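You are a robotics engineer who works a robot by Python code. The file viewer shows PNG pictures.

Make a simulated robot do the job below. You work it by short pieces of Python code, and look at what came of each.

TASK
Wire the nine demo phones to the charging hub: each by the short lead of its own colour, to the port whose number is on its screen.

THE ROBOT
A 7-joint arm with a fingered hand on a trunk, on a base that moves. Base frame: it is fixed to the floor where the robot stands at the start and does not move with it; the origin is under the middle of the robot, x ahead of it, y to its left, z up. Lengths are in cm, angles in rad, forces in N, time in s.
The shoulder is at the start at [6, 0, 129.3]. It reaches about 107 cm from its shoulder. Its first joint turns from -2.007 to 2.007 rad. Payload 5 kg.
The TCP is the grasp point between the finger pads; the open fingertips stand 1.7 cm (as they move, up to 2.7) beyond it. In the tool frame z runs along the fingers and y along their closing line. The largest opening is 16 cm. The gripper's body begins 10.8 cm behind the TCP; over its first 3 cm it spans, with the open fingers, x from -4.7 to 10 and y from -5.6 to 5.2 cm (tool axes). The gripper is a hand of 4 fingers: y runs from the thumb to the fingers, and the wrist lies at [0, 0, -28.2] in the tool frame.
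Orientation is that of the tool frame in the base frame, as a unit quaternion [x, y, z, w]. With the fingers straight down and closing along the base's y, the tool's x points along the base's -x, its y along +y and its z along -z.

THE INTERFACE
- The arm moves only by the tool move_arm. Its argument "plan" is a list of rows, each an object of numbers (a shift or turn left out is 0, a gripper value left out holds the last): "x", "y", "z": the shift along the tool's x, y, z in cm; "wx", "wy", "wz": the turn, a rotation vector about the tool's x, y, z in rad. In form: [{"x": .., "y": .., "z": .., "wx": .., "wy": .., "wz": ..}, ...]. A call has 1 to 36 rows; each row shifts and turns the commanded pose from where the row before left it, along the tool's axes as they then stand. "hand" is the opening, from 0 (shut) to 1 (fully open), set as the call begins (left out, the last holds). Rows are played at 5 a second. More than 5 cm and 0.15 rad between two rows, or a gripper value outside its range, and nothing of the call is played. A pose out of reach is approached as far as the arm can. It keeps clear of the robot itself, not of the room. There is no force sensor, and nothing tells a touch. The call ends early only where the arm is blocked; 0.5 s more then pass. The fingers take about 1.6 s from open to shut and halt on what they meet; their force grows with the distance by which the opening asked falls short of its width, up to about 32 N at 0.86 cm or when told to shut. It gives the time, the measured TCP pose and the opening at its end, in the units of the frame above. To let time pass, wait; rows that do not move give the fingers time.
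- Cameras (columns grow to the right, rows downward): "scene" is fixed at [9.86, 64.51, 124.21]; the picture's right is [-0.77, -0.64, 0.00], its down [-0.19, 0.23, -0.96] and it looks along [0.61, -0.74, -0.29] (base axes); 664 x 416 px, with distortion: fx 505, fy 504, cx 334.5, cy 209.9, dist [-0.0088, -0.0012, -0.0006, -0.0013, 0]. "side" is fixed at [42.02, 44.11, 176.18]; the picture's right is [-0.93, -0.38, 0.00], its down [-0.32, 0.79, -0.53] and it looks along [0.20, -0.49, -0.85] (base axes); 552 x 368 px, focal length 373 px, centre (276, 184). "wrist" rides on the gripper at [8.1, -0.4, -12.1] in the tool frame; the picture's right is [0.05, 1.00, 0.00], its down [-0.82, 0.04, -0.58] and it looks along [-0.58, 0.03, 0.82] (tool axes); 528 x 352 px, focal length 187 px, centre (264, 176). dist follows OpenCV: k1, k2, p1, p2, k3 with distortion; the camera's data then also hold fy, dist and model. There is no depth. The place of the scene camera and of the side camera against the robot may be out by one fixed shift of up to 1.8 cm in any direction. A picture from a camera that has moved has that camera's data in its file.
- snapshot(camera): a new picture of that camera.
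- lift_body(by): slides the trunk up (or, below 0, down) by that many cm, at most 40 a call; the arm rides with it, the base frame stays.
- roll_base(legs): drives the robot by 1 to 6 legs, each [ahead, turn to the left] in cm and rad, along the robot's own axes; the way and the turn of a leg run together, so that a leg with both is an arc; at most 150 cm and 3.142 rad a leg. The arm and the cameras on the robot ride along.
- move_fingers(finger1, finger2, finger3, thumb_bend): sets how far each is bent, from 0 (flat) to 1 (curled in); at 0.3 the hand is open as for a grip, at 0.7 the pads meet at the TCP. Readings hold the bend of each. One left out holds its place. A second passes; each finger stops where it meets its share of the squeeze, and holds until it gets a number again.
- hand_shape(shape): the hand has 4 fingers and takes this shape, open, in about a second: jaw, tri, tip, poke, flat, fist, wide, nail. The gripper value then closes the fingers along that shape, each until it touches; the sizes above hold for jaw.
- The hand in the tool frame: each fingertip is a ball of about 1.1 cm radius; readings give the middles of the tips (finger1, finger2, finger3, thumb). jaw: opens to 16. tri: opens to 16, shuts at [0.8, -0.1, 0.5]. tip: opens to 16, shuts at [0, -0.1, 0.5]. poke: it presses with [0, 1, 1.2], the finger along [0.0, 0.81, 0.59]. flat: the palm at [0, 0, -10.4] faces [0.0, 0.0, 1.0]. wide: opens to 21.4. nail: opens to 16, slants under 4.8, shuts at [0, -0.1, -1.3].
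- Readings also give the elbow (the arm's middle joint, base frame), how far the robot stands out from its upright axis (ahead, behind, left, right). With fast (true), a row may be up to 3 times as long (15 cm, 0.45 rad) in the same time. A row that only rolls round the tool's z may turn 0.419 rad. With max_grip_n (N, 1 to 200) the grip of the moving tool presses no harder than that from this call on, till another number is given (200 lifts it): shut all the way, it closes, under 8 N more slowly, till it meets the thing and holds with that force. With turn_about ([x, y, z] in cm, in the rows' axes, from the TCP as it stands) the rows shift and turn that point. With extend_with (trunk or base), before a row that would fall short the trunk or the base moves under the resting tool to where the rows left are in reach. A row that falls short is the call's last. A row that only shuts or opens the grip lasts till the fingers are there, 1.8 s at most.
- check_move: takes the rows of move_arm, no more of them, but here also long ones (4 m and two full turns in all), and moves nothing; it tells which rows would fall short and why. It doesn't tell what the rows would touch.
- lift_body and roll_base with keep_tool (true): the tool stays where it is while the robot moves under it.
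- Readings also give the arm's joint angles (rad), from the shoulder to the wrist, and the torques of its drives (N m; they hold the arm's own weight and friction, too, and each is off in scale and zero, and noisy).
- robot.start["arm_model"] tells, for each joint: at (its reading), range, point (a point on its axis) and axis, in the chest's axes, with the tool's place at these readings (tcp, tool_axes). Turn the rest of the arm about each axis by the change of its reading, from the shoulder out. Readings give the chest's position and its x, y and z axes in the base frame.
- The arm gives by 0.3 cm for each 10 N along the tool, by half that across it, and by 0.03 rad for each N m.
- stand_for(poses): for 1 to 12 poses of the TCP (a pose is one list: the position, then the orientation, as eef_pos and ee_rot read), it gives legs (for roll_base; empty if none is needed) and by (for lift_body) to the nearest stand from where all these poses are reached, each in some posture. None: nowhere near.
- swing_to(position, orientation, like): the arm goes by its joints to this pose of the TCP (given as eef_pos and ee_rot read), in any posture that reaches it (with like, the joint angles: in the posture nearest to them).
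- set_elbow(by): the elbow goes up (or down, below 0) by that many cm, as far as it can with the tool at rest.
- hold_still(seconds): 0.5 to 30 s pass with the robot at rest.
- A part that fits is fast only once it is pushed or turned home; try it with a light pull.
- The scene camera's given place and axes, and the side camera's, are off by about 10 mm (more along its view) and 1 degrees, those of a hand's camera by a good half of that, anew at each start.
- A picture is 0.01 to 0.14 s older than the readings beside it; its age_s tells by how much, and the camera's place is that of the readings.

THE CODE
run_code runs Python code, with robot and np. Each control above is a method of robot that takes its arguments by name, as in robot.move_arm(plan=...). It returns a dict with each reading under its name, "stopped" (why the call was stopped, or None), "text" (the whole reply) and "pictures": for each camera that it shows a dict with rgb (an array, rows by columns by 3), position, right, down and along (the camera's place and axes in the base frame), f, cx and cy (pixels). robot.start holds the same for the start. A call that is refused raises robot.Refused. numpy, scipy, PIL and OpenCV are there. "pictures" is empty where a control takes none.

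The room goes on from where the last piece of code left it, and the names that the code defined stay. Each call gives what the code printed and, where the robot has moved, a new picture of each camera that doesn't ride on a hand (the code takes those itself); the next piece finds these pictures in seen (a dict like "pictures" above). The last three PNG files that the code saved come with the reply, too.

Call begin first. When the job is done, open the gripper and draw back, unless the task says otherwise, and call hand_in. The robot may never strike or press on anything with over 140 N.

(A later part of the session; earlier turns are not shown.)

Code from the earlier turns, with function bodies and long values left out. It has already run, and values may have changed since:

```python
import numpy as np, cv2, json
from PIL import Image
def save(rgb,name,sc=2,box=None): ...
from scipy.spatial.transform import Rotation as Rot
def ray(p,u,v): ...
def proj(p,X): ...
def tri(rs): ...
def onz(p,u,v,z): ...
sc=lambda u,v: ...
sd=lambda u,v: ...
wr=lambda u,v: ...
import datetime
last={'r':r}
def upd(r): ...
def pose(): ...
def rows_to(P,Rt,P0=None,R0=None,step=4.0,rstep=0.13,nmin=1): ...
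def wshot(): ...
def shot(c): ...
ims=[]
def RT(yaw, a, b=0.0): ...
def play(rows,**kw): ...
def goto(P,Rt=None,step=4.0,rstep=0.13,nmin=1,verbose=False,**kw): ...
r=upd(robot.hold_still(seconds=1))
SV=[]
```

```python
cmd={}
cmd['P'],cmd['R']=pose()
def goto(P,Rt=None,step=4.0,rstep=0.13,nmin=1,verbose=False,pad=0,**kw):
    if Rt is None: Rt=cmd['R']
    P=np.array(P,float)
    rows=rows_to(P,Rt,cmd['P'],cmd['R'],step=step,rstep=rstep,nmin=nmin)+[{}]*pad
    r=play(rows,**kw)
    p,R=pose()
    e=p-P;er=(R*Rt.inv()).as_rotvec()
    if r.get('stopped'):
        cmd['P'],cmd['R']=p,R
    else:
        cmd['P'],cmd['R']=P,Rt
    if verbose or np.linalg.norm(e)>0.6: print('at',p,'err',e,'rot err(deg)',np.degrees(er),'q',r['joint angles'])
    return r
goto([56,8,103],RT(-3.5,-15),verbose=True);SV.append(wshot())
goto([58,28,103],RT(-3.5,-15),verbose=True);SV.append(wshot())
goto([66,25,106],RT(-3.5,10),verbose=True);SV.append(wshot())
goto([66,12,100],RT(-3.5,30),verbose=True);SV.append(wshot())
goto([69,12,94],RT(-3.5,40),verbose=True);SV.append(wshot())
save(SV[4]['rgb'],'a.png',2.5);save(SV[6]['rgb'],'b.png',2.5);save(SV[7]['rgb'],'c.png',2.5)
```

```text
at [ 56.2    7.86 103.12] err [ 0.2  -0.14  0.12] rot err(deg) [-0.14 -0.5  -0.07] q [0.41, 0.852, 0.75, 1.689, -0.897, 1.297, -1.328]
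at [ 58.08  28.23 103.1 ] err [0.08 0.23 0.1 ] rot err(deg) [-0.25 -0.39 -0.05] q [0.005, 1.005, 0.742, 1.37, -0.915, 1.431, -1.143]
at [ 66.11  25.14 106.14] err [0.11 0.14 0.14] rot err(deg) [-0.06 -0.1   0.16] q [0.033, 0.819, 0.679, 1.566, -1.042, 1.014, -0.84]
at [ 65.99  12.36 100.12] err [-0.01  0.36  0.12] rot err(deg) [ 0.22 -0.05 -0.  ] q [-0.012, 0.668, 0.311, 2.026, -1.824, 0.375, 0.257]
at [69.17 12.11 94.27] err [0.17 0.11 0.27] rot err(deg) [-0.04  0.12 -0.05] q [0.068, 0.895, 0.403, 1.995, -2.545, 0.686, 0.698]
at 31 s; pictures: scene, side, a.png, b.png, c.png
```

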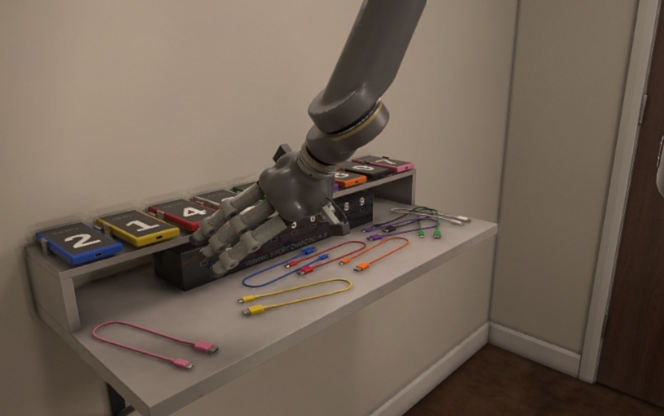

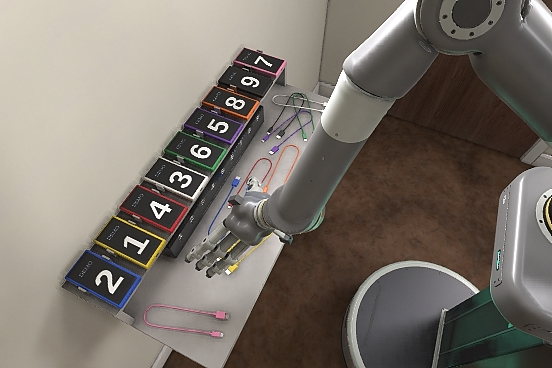

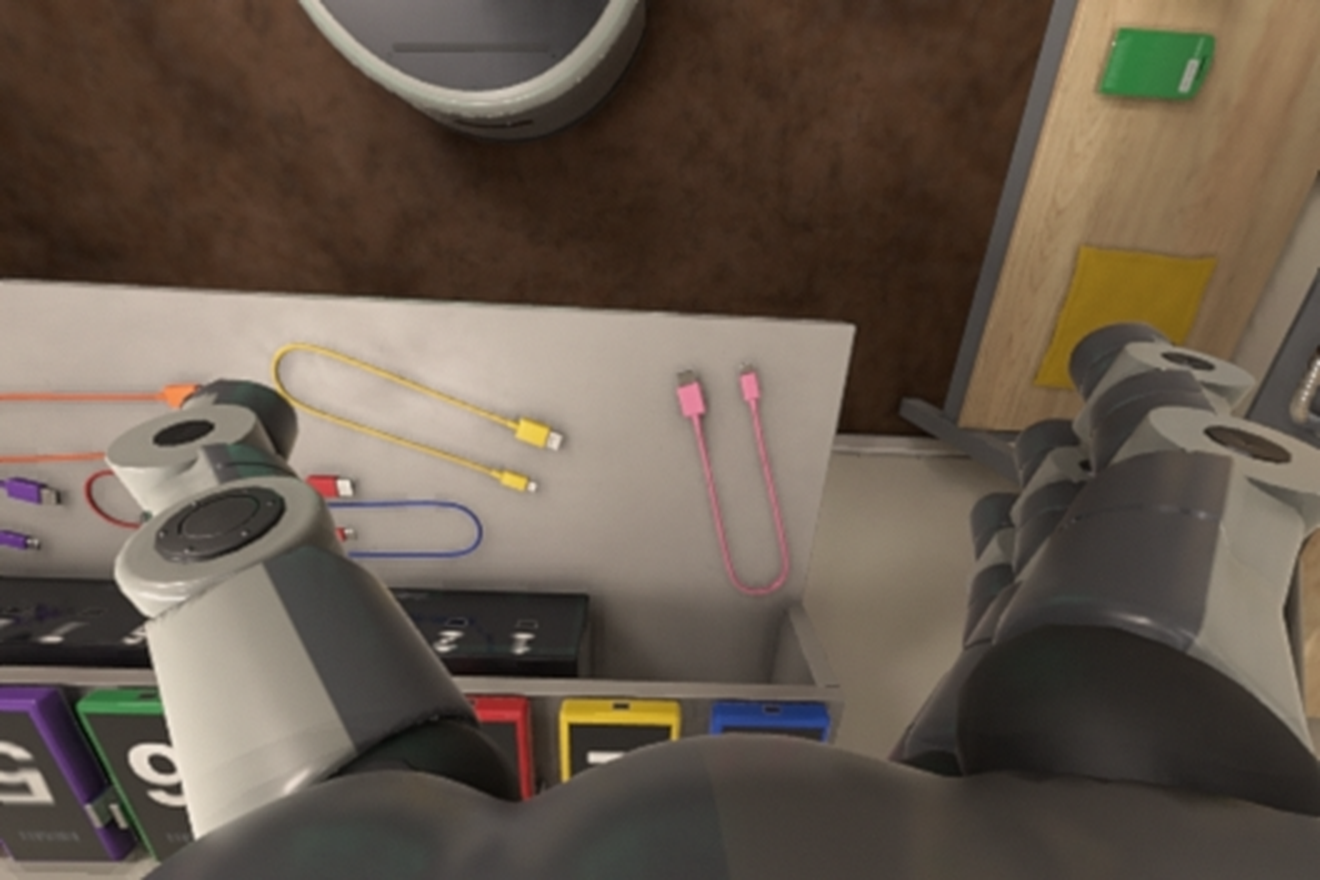

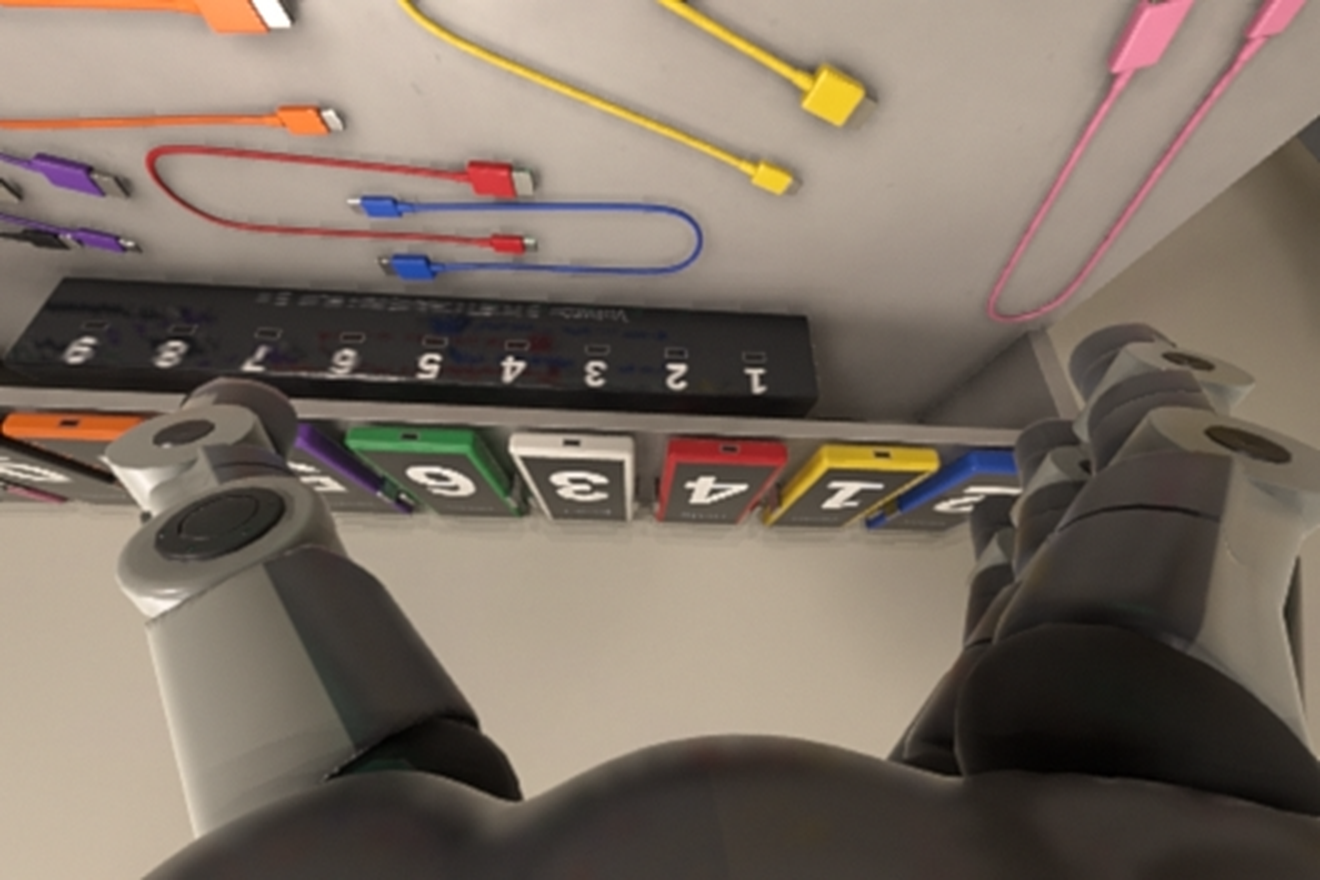

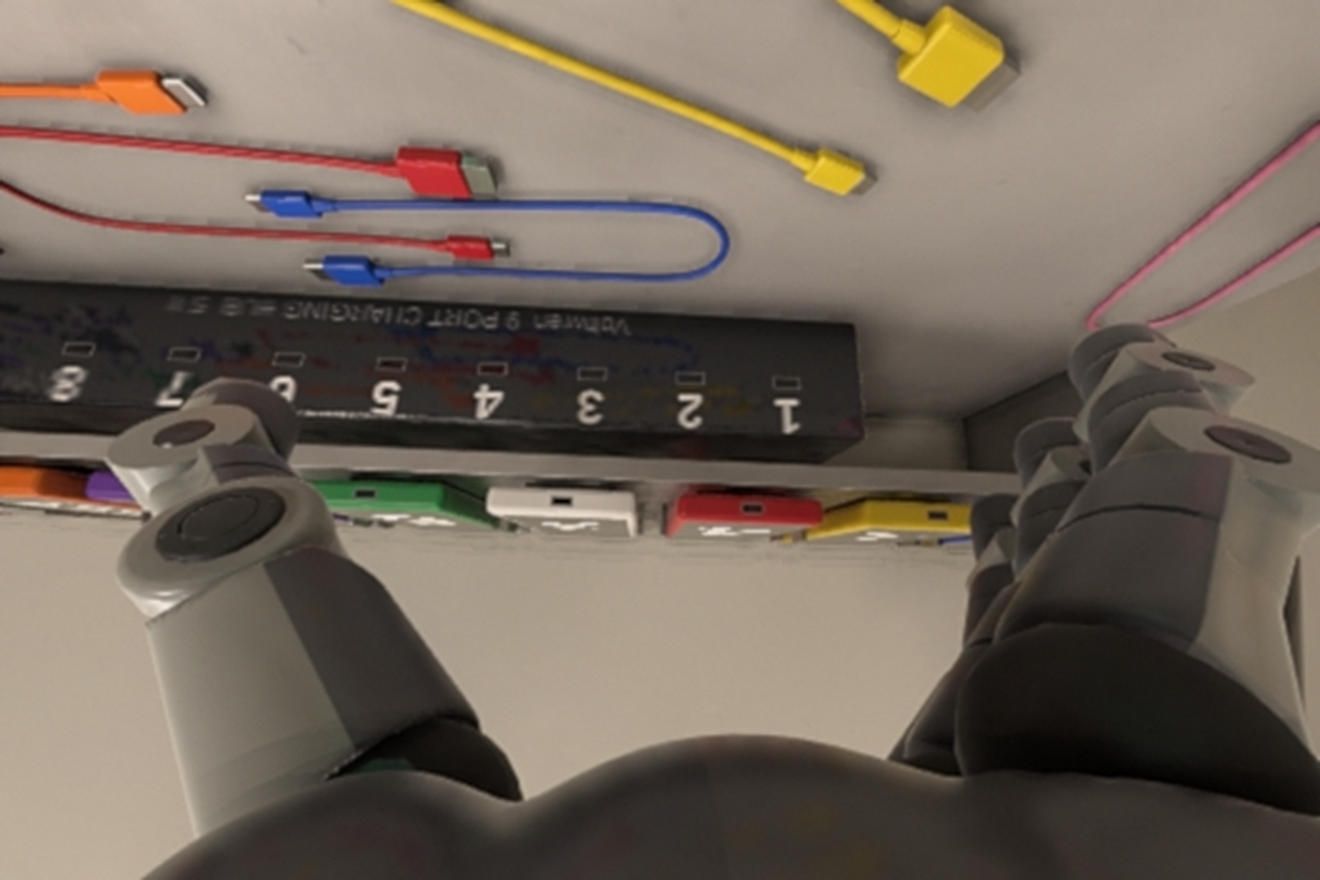

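```python
TH=-3.5;O=np.array([76.3,0,0.])
def T(u,v,z):
    c,s_=np.cos(np.radians(TH)),np.sin(np.radians(TH))
    return O+np.array([c*u-s_*v,s_*u+c*v,z])
def Ti(P):
    c,s_=np.cos(np.radians(TH)),np.sin(np.radians(TH))
    d=np.array(P)-O
    return np.array([c*d[...,0]+s_*d[...,1],-s_*d[...,0]+c*d[...,1],d[...,2]]).T
views=[(-7,28,100,0,35),(-7,22,102,0,20),(-12,15,100,-25,25),(-12,0,100,25,25),(-6,0,95,0,35),(-7,-5,102,0,25),(-6,-14,95,0,35),(-12,-15,100,-20,15),(-7,-22,101,0,30),(-7,-35,100,0,35),(-12,-28,102,15,20)]
for (u,v,z,dy,a) in views:
    goto(T(u,v,z),RT(TH+dy,a),verbose=True,pad=1);SV.append(wshot())
def mont(ims,n=2):
    ims=list(ims)
    while len(ims)%n: ims.append(np.zeros_like(ims[0]))
    return np.vstack([np.hstack(ims[i:i+n]) for i in range(0,len(ims),n)])
save(mont([p['rgb'][::-1,::-1] for p in SV[8:]],3),'a.png',1)
save(SV[12]['rgb'][::-1,::-1],'b.png',6,(140,120,400,280))
```

```text
at [ 71.08  28.53 100.21] err [0.06 0.15 0.21] rot err(deg) [-0.07 -0.42 -0.12] q [-0.222, 0.874, 0.431, 1.696, -1.759, 0.689, 0.12]
at [ 70.83  22.47 102.04] err [0.17 0.08 0.04] rot err(deg) [-0.08 -0.5  -0.12] q [0.045, 0.874, 0.63, 1.618, -1.297, 0.798, -0.546]
at [ 65.49  15.98 100.24] err [0.25 0.28 0.24] rot err(deg) [ 0.04 -0.39  0.08] q [-0.063, 0.761, 0.443, 1.843, -1.44, 0.771, 0.127]
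at [ 64.47   0.68 100.09] err [ 0.15 -0.05  0.09] rot err(deg) [ 0.08 -0.03  0.01] q [0.67, 0.761, 0.705, 2.037, -1.285, 0.279, -1.065]
at [70.44  0.28 95.13] err [ 0.13 -0.09  0.13] rot err(deg) [ 0.18 -0.42 -0.16] q [0.569, 0.974, 0.707, 1.981, -2.41, 0.637, 0.199]
at [ 69.08  -4.46 102.29] err [0.07 0.1  0.29] rot err(deg) [-0.03 -0.43 -0.14] q [0.698, 0.805, 0.785, 1.923, -1.55, 0.546, -0.593]
at [ 69.68 -13.43  95.18] err [0.22 0.18 0.18] rot err(deg) [ 0.19 -0.32  0.2 ] q [0.901, 1.023, 0.773, 1.951, -2.381, 0.49, -0.052]
at [ 63.28 -14.1  100.03] err [-0.13  0.14  0.03] rot err(deg) [ 0.23 -0.43 -0.09] q [0.85, 0.84, 0.801, 1.902, -1.388, 0.73, -0.646]
at [ 68.   -21.68 101.28] err [ 0.03 -0.15  0.28] rot err(deg) [ 0.3  -0.28  0.14] q [1.042, 0.888, 0.805, 1.881, -1.529, 0.375, -0.869]
at [ 67.21 -34.28 100.36] err [0.03 0.23 0.36] rot err(deg) [ 0.12 -0.28  0.06] q [1.276, 1.044, 0.878, 1.74, -1.374, 0.333, -1.292]
at [ 62.74 -27.23 102.1 ] err [ 0.13 -0.01  0.1 ] rot err(deg) [ 0.24 -0.23 -0.16] q [1.286, 1.021, 1.033, 1.772, -1.225, 0.764, -1.805]
at 47 s; pictures: scene, side, a.png, b.png
```

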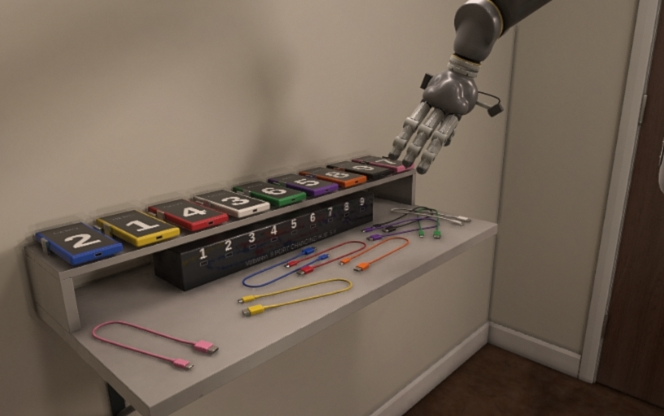

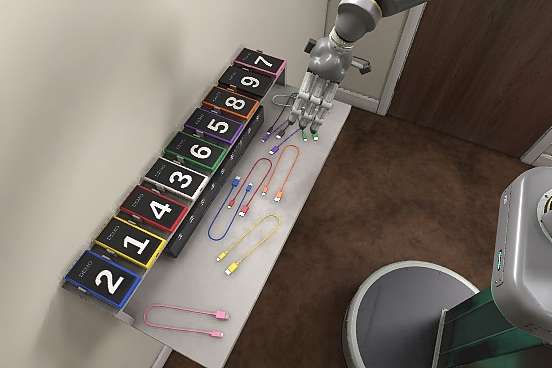

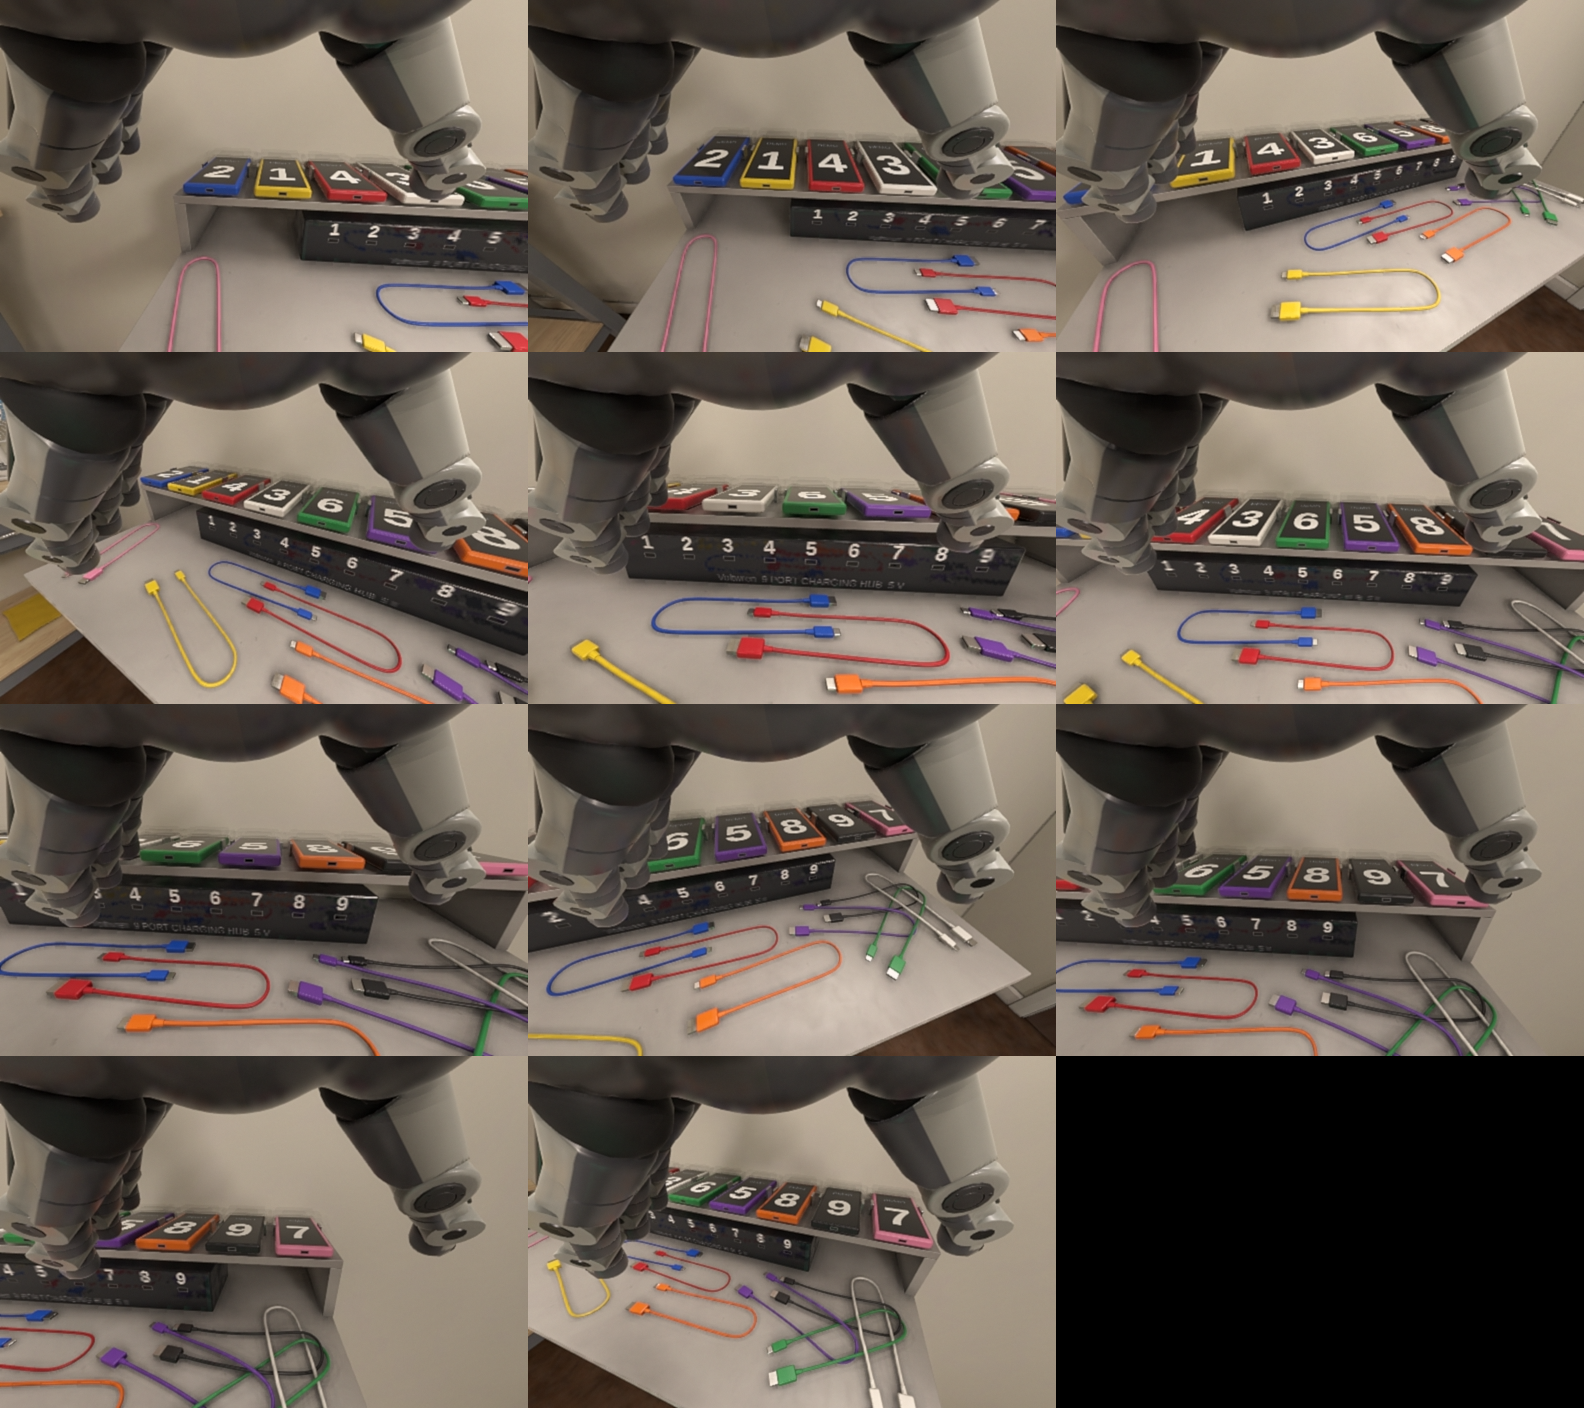

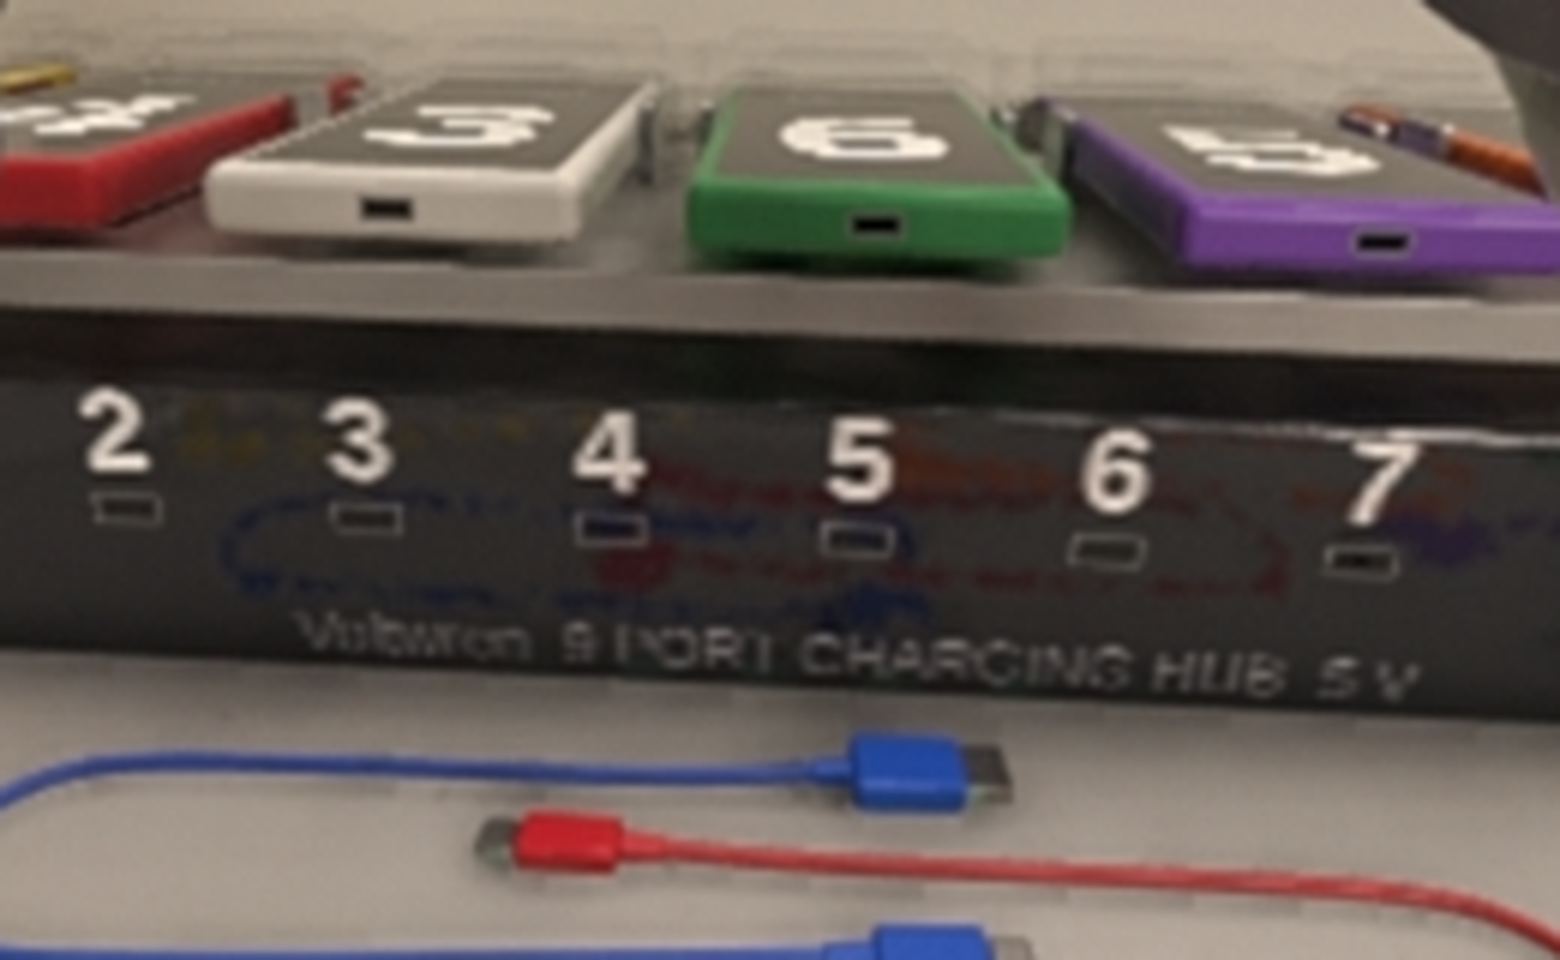

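```python
CAL={'t':np.zeros(3),'w':np.zeros(3)}
def cam(p,cal=None,d=None):
    cal=cal or CAL
    M=np.stack([p['right'],p['down'],p['along']],1)
    U,_,Vt=np.linalg.svd(M);M=U@Vt
    pos=p['position']+M@cal['t'];M=M@Rot.from_rotvec(cal['w']).as_matrix()
    if d is None: d=p.get('d')
    if d is not None:
        pos=pos+d[:3];M=Rot.from_rotvec(d[3:]).as_matrix()@M
    return dict(position=pos,right=M[:,0],down=M[:,1],along=M[:,2],f=p['f'],cx=p['cx'],cy=p['cy'],rgb=p['rgb'])
PXO=-0.5 # pixel centre convention
def rect(c,Org,e1,e2,r1,r2,res,interp=cv2.INTER_CUBIC,img=None):
    a=np.arange(r1[0],r1[1]+1e-9,res);b=np.arange(r2[0],r2[1]+1e-9,res)
    X=np.array(Org)+a[None,:,None]*np.array(e1)+b[:,None,None]*np.array(e2)
    uv=proj(c,X).astype(np.float32)+PXO
    bad=((X-c['position'])@c['along'])<0.5
    uv[bad]=-10
    return cv2.remap(c['rgb'] if img is None else img,uv[...,0],uv[...,1],interp),a,b
EU=lambda:T(1,0,0)-T(0,0,0)
EV=lambda:T(0,1,0)-T(0,0,0)
EZ=np.array([0,0,1.])
def grid(im,a,b,stepc,sa=1,sb=1,col=(0,255,255)):
    im=np.ascontiguousarray(im).copy()
    for t in np.arange(np.ceil(a[0]/stepc)*stepc,a[-1],stepc):
        i=int(round((t-a[0])/(a[1]-a[0])));im[::4,i]=col;cv2.putText(im,'%g'%round(sa*t,2),(i+2,12),0,0.4,col,1)
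    for t in np.arange(np.ceil(b[0]/stepc)*stepc,b[-1],stepc):
        i=int(round((t-b[0])/(b[1]-b[0])));im[i,::4]=col;cv2.putText(im,'%g'%round(sb*t,2),(2,i-2),0,0.4,col,1)
    return im
ims=[]
for i in (8,7,12,14,16,17):
    im,a,b=rect(cam(SV[i]),T(0,0,0),-EV(),-EZ,(-42,48),(-100,-85),0.06)
    ims.append(grid(im,a,b,5,-1,-1))
Image.fromarray(np.vstack(ims)).save('a.png')
```

```text
at 47 s; pictures: a.png
```

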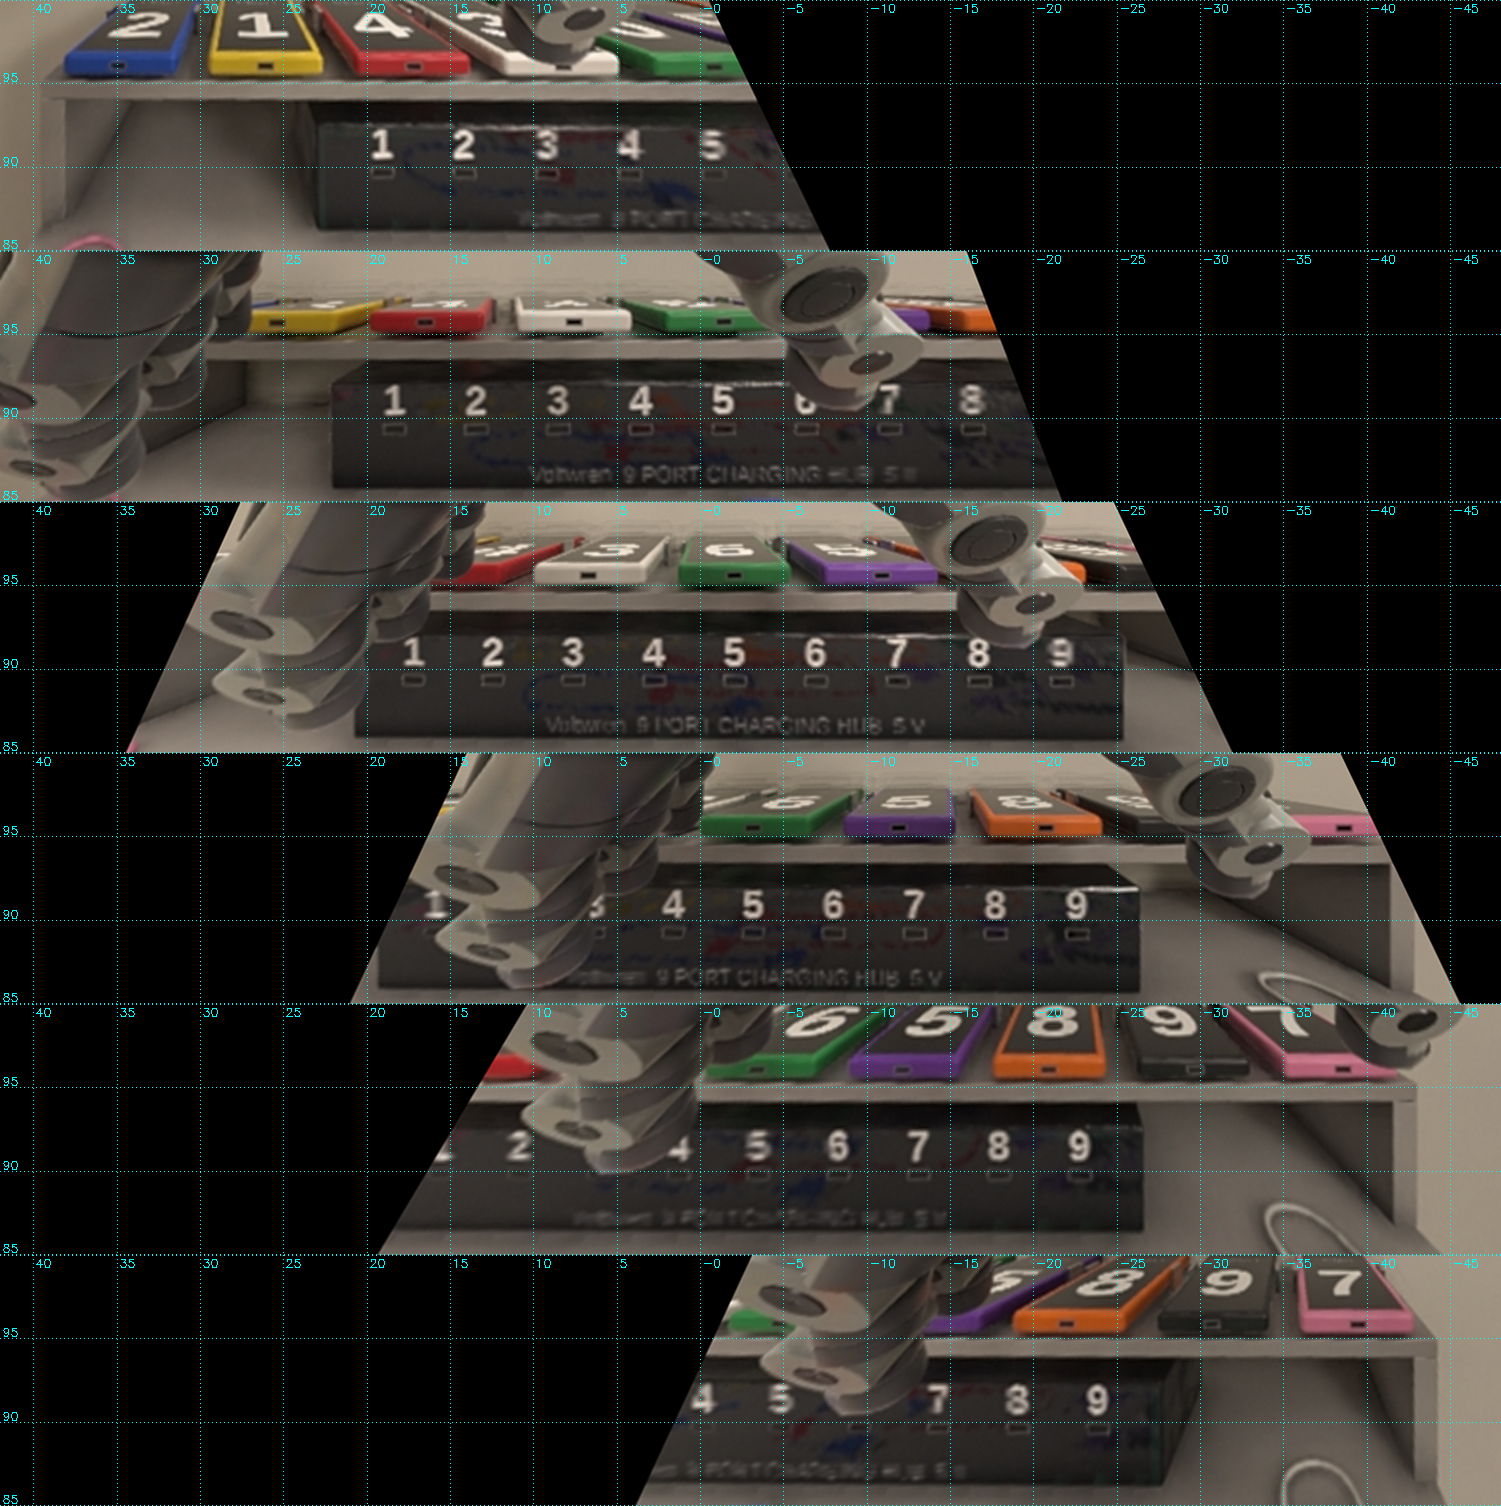

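```python
from scipy.optimize import least_squares
def r2(i,px,py):
    X=T(0,42-px*0.06,100-(py%251)*0.06);c=cam(SV[i]);d=X-c['position'];return c['position'],d/np.linalg.norm(d)
for nm,l in dict(d1=[(8,382,145),(7,394,402),(12,413,653)],d5=[(8,712,145),(7,723,402),(12,734,653),(14,753,905),(16,757,1146)],d9=[(12,1062,653),(14,1076,905),(16,1079,1146),(17,1098,1400)],
   pg=[(8,714,67),(7,724,322),(12,734,576),(14,753,827),(16,757,1069)],pw=[(8,563,67),(7,574,322),(12,588,576)],po=[(14,1046,827),(16,1048,1069),(17,1066,1323)]).items():
    X,e=tri([r2(*t) for t in l]);print(nm,Ti(X),np.array(e))
ims=[]
for i in (4,5,9,13,15,18):
    im,a,b=rect(cam(SV[i]),T(0,0,97),-EV(),-EU(),(-42,48),(-17,1),0.06)
    ims.append(grid(im,a,b,5,-1,-1))
Image.fromarray(np.vstack(ims[1:])).save('a.png')
```

```text
d1 [ 1.35 18.59 90.38] [0.08 0.22 0.17]
d5 [ 1.28 -2.27 90.4 ] [0.15 0.15 0.14 0.23 0.08]
d9 [  1.29 -23.01  90.35] [0.08 0.11 0.26 0.14]
pg [ 1.22 -2.3  95.39] [0.16 0.22 0.19 0.22 0.02]
pw [ 1.14  7.22 95.45] [0.06 0.2  0.19]
po [  1.29 -21.02  95.3 ] [0.17 0.24 0.1 ]
at 47 s; pictures: a.png
```

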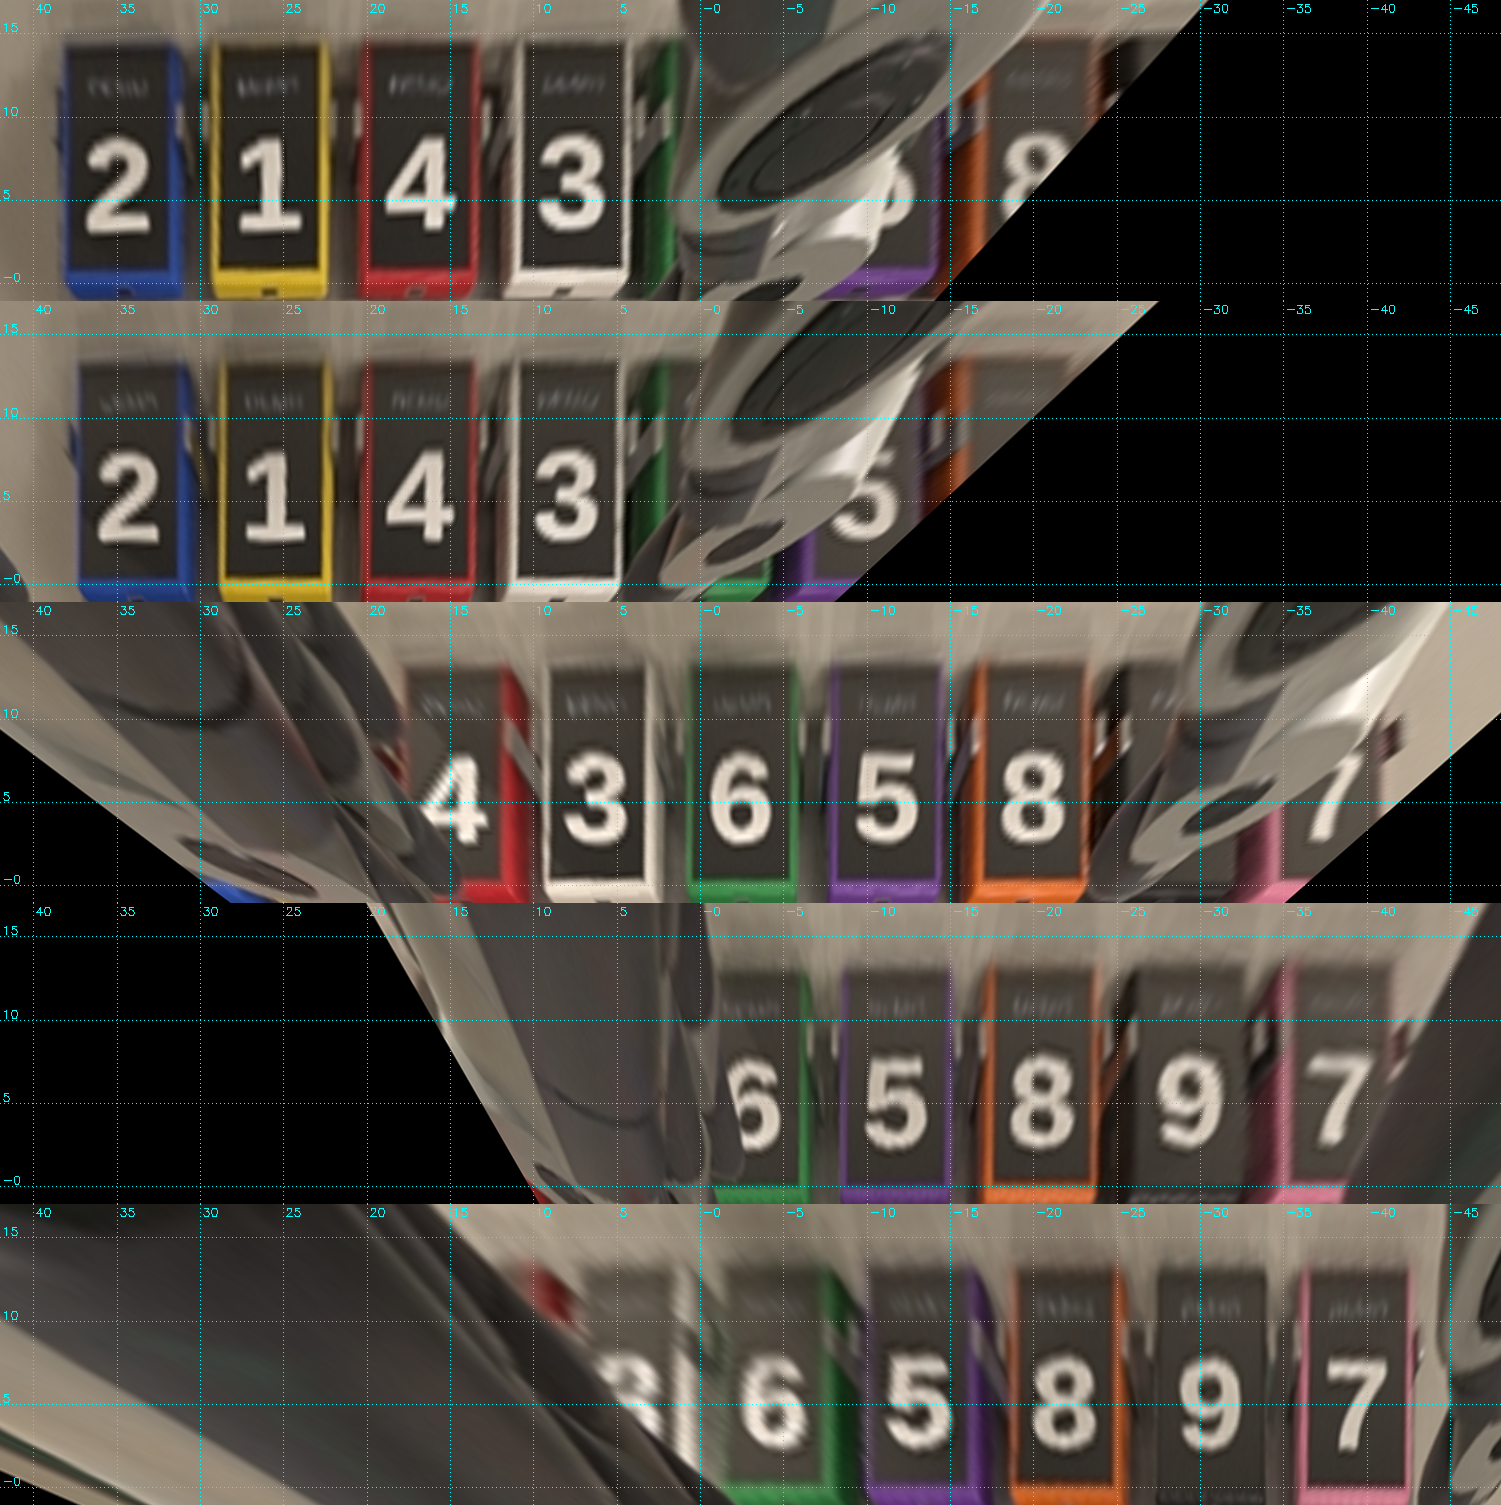

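```python
COL=['blue','yellow','red','white','green','purple','orange','black','pink'];NUM=dict(zip(COL,[2,1,4,3,6,5,8,9,7]))
FE={}
for i in range(9):
    FE['H%d'%(i+1)]=dict(X=T(1.3,18.55-5.2*i,90.4),pl='f',hw=(1.1,1.15))
    FE['HP%d'%(i+1)]=dict(X=T(1.3,18.55-5.2*i,88.65),pl='f',hw=(1.0,0.55))
    FE['P'+COL[i]]=dict(X=T(1.25,35.4-9.4*i,95.4),pl='f',hw=(0.9,0.45))
    FE['D'+COL[i]]=dict(X=T(7,35.4-9.4*i,96.1),pl='t',hw=(2.6,3.6))
hm=np.zeros((352,528),np.uint8)
for poly in ([(0,0+880),(140,880),(190,830),(140,620),(100,460),(190,375),(270,375),(305,420),(340,520),(480,700),(530,790),(600,750),(750,725),(890,750),(960,640),(965,495),(1015,420),(1065,410),(1070,340),(1130,315),(1260,370),(1320,420),(1320,880)],):
    cv2.fillPoly(hm,[np.int32(np.array(poly)/2.5)],255)
hm=cv2.dilate(hm,np.ones((5,5)));hm[:2]=255;hm[-2:]=255;hm[:,:2]=255;hm[:,-2:]=255
def axes(f): return (-EV(),-EZ) if f['pl']=='f' else (-EV(),-EU())
def gray(im): return im.astype(np.float32).mean(2)
def patch(c,f,m,res):
    e1,e2=axes(f);w,h=f['hw']
    n1,n2=int(round((w+m)/res)),int(round((h+m)/res))
    return rect(c,f['X'],e1,e2,(-n1*res,n1*res),(-n2*res,n2*res),res)[0]
def visible(c,f,mask):
    e1,e2=axes(f);w,h=f['hw']
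    pts=np.array([f['X']+a*w*e1+b*h*e2 for a in(-1,0,1) for b in(-1,0,1)])
    if ((pts-c['position'])@c['along']).min()<1: return 0
    uv=np.round(proj(c,pts)).astype(int)
    if uv.min()<2 or uv[:,0].max()>525 or uv[:,1].max()>349: return 0
    if mask is not None and mask[uv[:,1],uv[:,0]].any(): return 0
    J=np.stack([proj(c,f['X']+0.1*e)-proj(c,f['X']) for e in(e1,e2)])*10
    return np.linalg.svd(J)[1][1]
def synth(k,f,res):
    w,h=f['hw'];n1,n2=int(round(w/res)),int(round(h/res))
    x,y=np.meshgrid(np.arange(-n1,n1+1)*res,np.arange(-n2,n2+1)*res)
    from scipy.special import erf
    box=lambda a,b,s=0.09:(erf((x+a)/s)-erf((x-a)/s))*(erf((y+b)/s)-erf((y-b)/s))/4
    if k.startswith('HP'): return (box(0.72,0.33)-box(0.62,0.24)).astype(np.float32)
    if k=='Pblack': return (box(0.55,0.26)-1.15*box(0.44,0.16)).astype(np.float32)
    return (-box(0.44,0.15)).astype(np.float32)
def subpeak(Rm):
    _,mx,_,(x,y)=cv2.minMaxLoc(Rm)
    if x<1 or y<1 or x>Rm.shape[1]-2 or y>Rm.shape[0]-2: return None
    dx=0.5*(Rm[y,x-1]-Rm[y,x+1])/(Rm[y,x-1]-2*mx+Rm[y,x+1]-1e-9);dy=0.5*(Rm[y-1,x]-Rm[y+1,x])/(Rm[y-1,x]-2*mx+Rm[y+1,x]-1e-9)
    return x+dx-(Rm.shape[1]-1)/2,y+dy-(Rm.shape[0]-1)/2,mx
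def fres(f): return 0.03 if f['pl']=='f' else 0.06
def measure(c,k,m):
    f=FE[k];res=fres(f)
    pk=subpeak(cv2.matchTemplate(gray(patch(c,f,m,res)),f['tm'],cv2.TM_CCOEFF_NORMED))
    if pk is None: return None
    e1,e2=axes(f);X=f['X']+pk[0]*res*e1+pk[1]*res*e2
    return proj(c,X),pk[2]
def mktemplates():
    for k,f in FE.items():
        if k.startswith('HP') or k.startswith('P'): f['tm']=synth(k,f,fres(f));continue
        sc_=[visible(cam(p),f,hm) for p in SV];i=int(np.argmax(sc_));f['tm']=gray(patch(cam(SV[i]),f,0,fres(f)))
def observe(m):
    obs=[]
    for i,p in enumerate(SV):
        c=cam(p)
        for k,f in FE.items():
            sc_=visible(c,f,hm)
            if sc_<(1.5 if f['pl']=='t' else 3.0 if k[1]!='P' and k[0]=='H' else 4.5): continue
            o=measure(c,k,m*(2 if f['pl']=='t' else 1))
            if o and o[1]>(0.5 if (k.startswith('HP') or k=='Pblack') else 0.72): obs.append((i,k,o[0],o[1]))
    return obs
mktemplates();obs=observe(0.7);print(len(obs))
def BA(obs,sp=0.08,sr=0.002):
    keys=sorted({o[1] for o in obs});ki={k:j for j,k in enumerate(keys)};n=len(SV)
    I=np.array([o[0] for o in obs]);K=np.array([ki[o[1]] for o in obs]);UV=np.array([o[2] for o in obs])
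    base=[cam(p,dict(t=np.zeros(3),w=np.zeros(3)),np.zeros(6)) for p in SV]
    M0=np.array([np.stack([c['right'],c['down'],c['along']],1) for c in base]);P0=np.array([c['position'] for c in base])
    X0=np.array([FE[k]['X'] for k in keys])
    def fun(x):
        d=x[6:6+6*n].reshape(n,6);X=x[6+6*n:].reshape(-1,3)
        P=P0+M0@x[:3]+d[:,:3];M=Rot.from_rotvec(d[:,3:]).as_matrix()@M0@Rot.from_rotvec(x[3:6]).as_matrix()
        Y=np.einsum('nji,nj->ni',M[I],X[K]-P[I])
        e=(np.array([264,176])+187.4*Y[:,:2]/Y[:,2:]-UV)/0.3
        return np.concatenate([e.ravel(),(d[:,:3]/sp).ravel(),(d[:,3:]/sr).ravel(),x[:3]/0.6,x[3:6]/0.012,((X-X0)/3).ravel()])
    x0=np.concatenate([CAL['t'],CAL['w'],np.zeros(6*n),X0.ravel()])
    so=least_squares(fun,x0,loss='soft_l1',f_scale=2.0,x_scale='jac')
    x=so.x;CAL['t'],CAL['w']=x[:3],x[3:6];d=x[6:6+6*n].reshape(n,6)
    for p,dd in zip(SV,d): p['d']=dd
    for k,X in zip(keys,x[6+6*n:].reshape(-1,3)): FE[k]['X']=X
    e=fun(x)[:2*len(obs)].reshape(-1,2)*0.3
    C=np.linalg.inv(so.jac.T@so.jac)
    print('rms px',np.sqrt((e**2).mean()),'med',np.median(np.abs(e)),'t',CAL['t'],'w deg',np.degrees(CAL['w']),'sd',np.sqrt(np.diag(C))[:3],np.degrees(np.sqrt(np.diag(C))[3:6]))
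    print('pose corr sd',d[:,:3].std(0),np.degrees(d[:,3:].std(0)))
    return e,d
e,d=BA(obs)
for it in range(2):
    mktemplates();obs=observe(0.3);print(len(obs));e,d=BA(obs)
for k in FE: print(k,Ti(FE[k]['X']),sum(o[1]==k for o in obs))
```

```text
247
rms px 0.07152918721864426 med 0.044073653660447576 t [-0.36  0.57 -0.11] w deg [0.43 0.69 0.05] sd [0.13 0.1  0.08] [0.17 0.08 0.07]
pose corr sd [0.04 0.07 0.08] [0.04 0.06 0.07]
245
rms px 0.06986901076860189 med 0.04449350321857537 t [-0.37  0.59 -0.11] w deg [0.43 0.7  0.05] sd [0.13 0.1  0.08] [0.17 0.08 0.07]
pose corr sd [0.04 0.07 0.08] [0.04 0.06 0.06]
245
rms px 0.06972178941202334 med 0.044929534637248025 t [-0.37  0.58 -0.11] w deg [0.43 0.7  0.05] sd [0.13 0.1  0.08] [0.17 0.08 0.07]
pose corr sd [0.04 0.07 0.08] [0.04 0.06 0.06]
H1 [ 1.31 18.3  90.59] 9
HP1 [ 1.26 18.5  89.01] 5
Pblue [ 1.34 35.33 95.75] 3
Dblue [ 6.93 35.27 96.5 ] 3
H2 [ 1.33 13.08 90.58] 10
HP2 [ 1.27 13.34 89.  ] 6
Pyellow [ 1.25 25.9  95.79] 6
Dyellow [ 7.   25.91 96.45] 4
H3 [ 1.3   7.88 90.57] 10
HP3 [ 1.29  8.13 88.98] 4
Pred [ 1.28 16.51 95.78] 5
Dred [ 6.91 16.64 96.44] 6
H4 [ 1.33  2.87 90.82] 11
HP4 [ 1.29  2.94 88.96] 7
Pwhite [ 1.31  7.12 95.75] 8
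Dwhite [ 6.81  7.44 96.43] 6
H5 [ 1.33 -2.35 90.8 ] 13
HP5 [ 1.29 -2.26 88.97] 10
Pgreen [ 1.32 -2.27 95.74] 7
Dgreen [ 7.28 -2.19 96.41] 5
H6 [ 1.33 -7.57 90.83] 11
HP6 [ 1.31 -7.46 88.95] 8
Ppurple [  1.35 -11.67  95.72] 6
Dpurple [  7.19 -11.67  96.41] 4
H7 [  1.36 -12.54  90.85] 10
HP7 [  1.31 -12.66  88.94] 8
Porange [  1.34 -21.05  95.71] 8
Dorange [  7.16 -21.03  96.39] 5
H8 [  1.35 -17.7   90.9 ] 10
HP8 [  1.31 -17.84  88.94] 8
Pblack [  1.37 -30.43  95.67] 4
Dblack [  7.39 -30.24  96.38] 4
H9 [  1.34 -22.98  90.9 ] 9
HP9 [  1.33 -23.04  88.92] 6
Ppink [  1.37 -39.8   95.66] 3
Dpink [  6.89 -39.71  96.33] 3
at 47 s; pictures: none, as the robot has not moved
```

```python
ims=[]
for i,rg in ((7,(-25,0)),(12,(-12,13)),(14,(15,40)),(8,(-42,-17))):
    im,a,b=rect(cam(SV[i]),T(1.31,0,0),-EV(),-EZ,rg,(-98,-84),0.03)
    ims.append(grid(im,a,b,1,-1,-1,(0,160,160)))
Image.fromarray(mont(ims)).save('a.png')
ims=[]
for i,rg in ((4,(-45,5)),(1,(0,50))):
    im,a,b=rect(cam(SV[i]),T(0,0,85.4),-EV(),-EU(),rg,(-4,26),0.035)
    ims.append(grid(im,a,b,5,-1,-1,(0,160,160)))
Image.fromarray(ims[0]).save('b.png');Image.fromarray(ims[1]).save('c.png')
```

```text
at 47 s; pictures: a.png, b.png, c.png
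```

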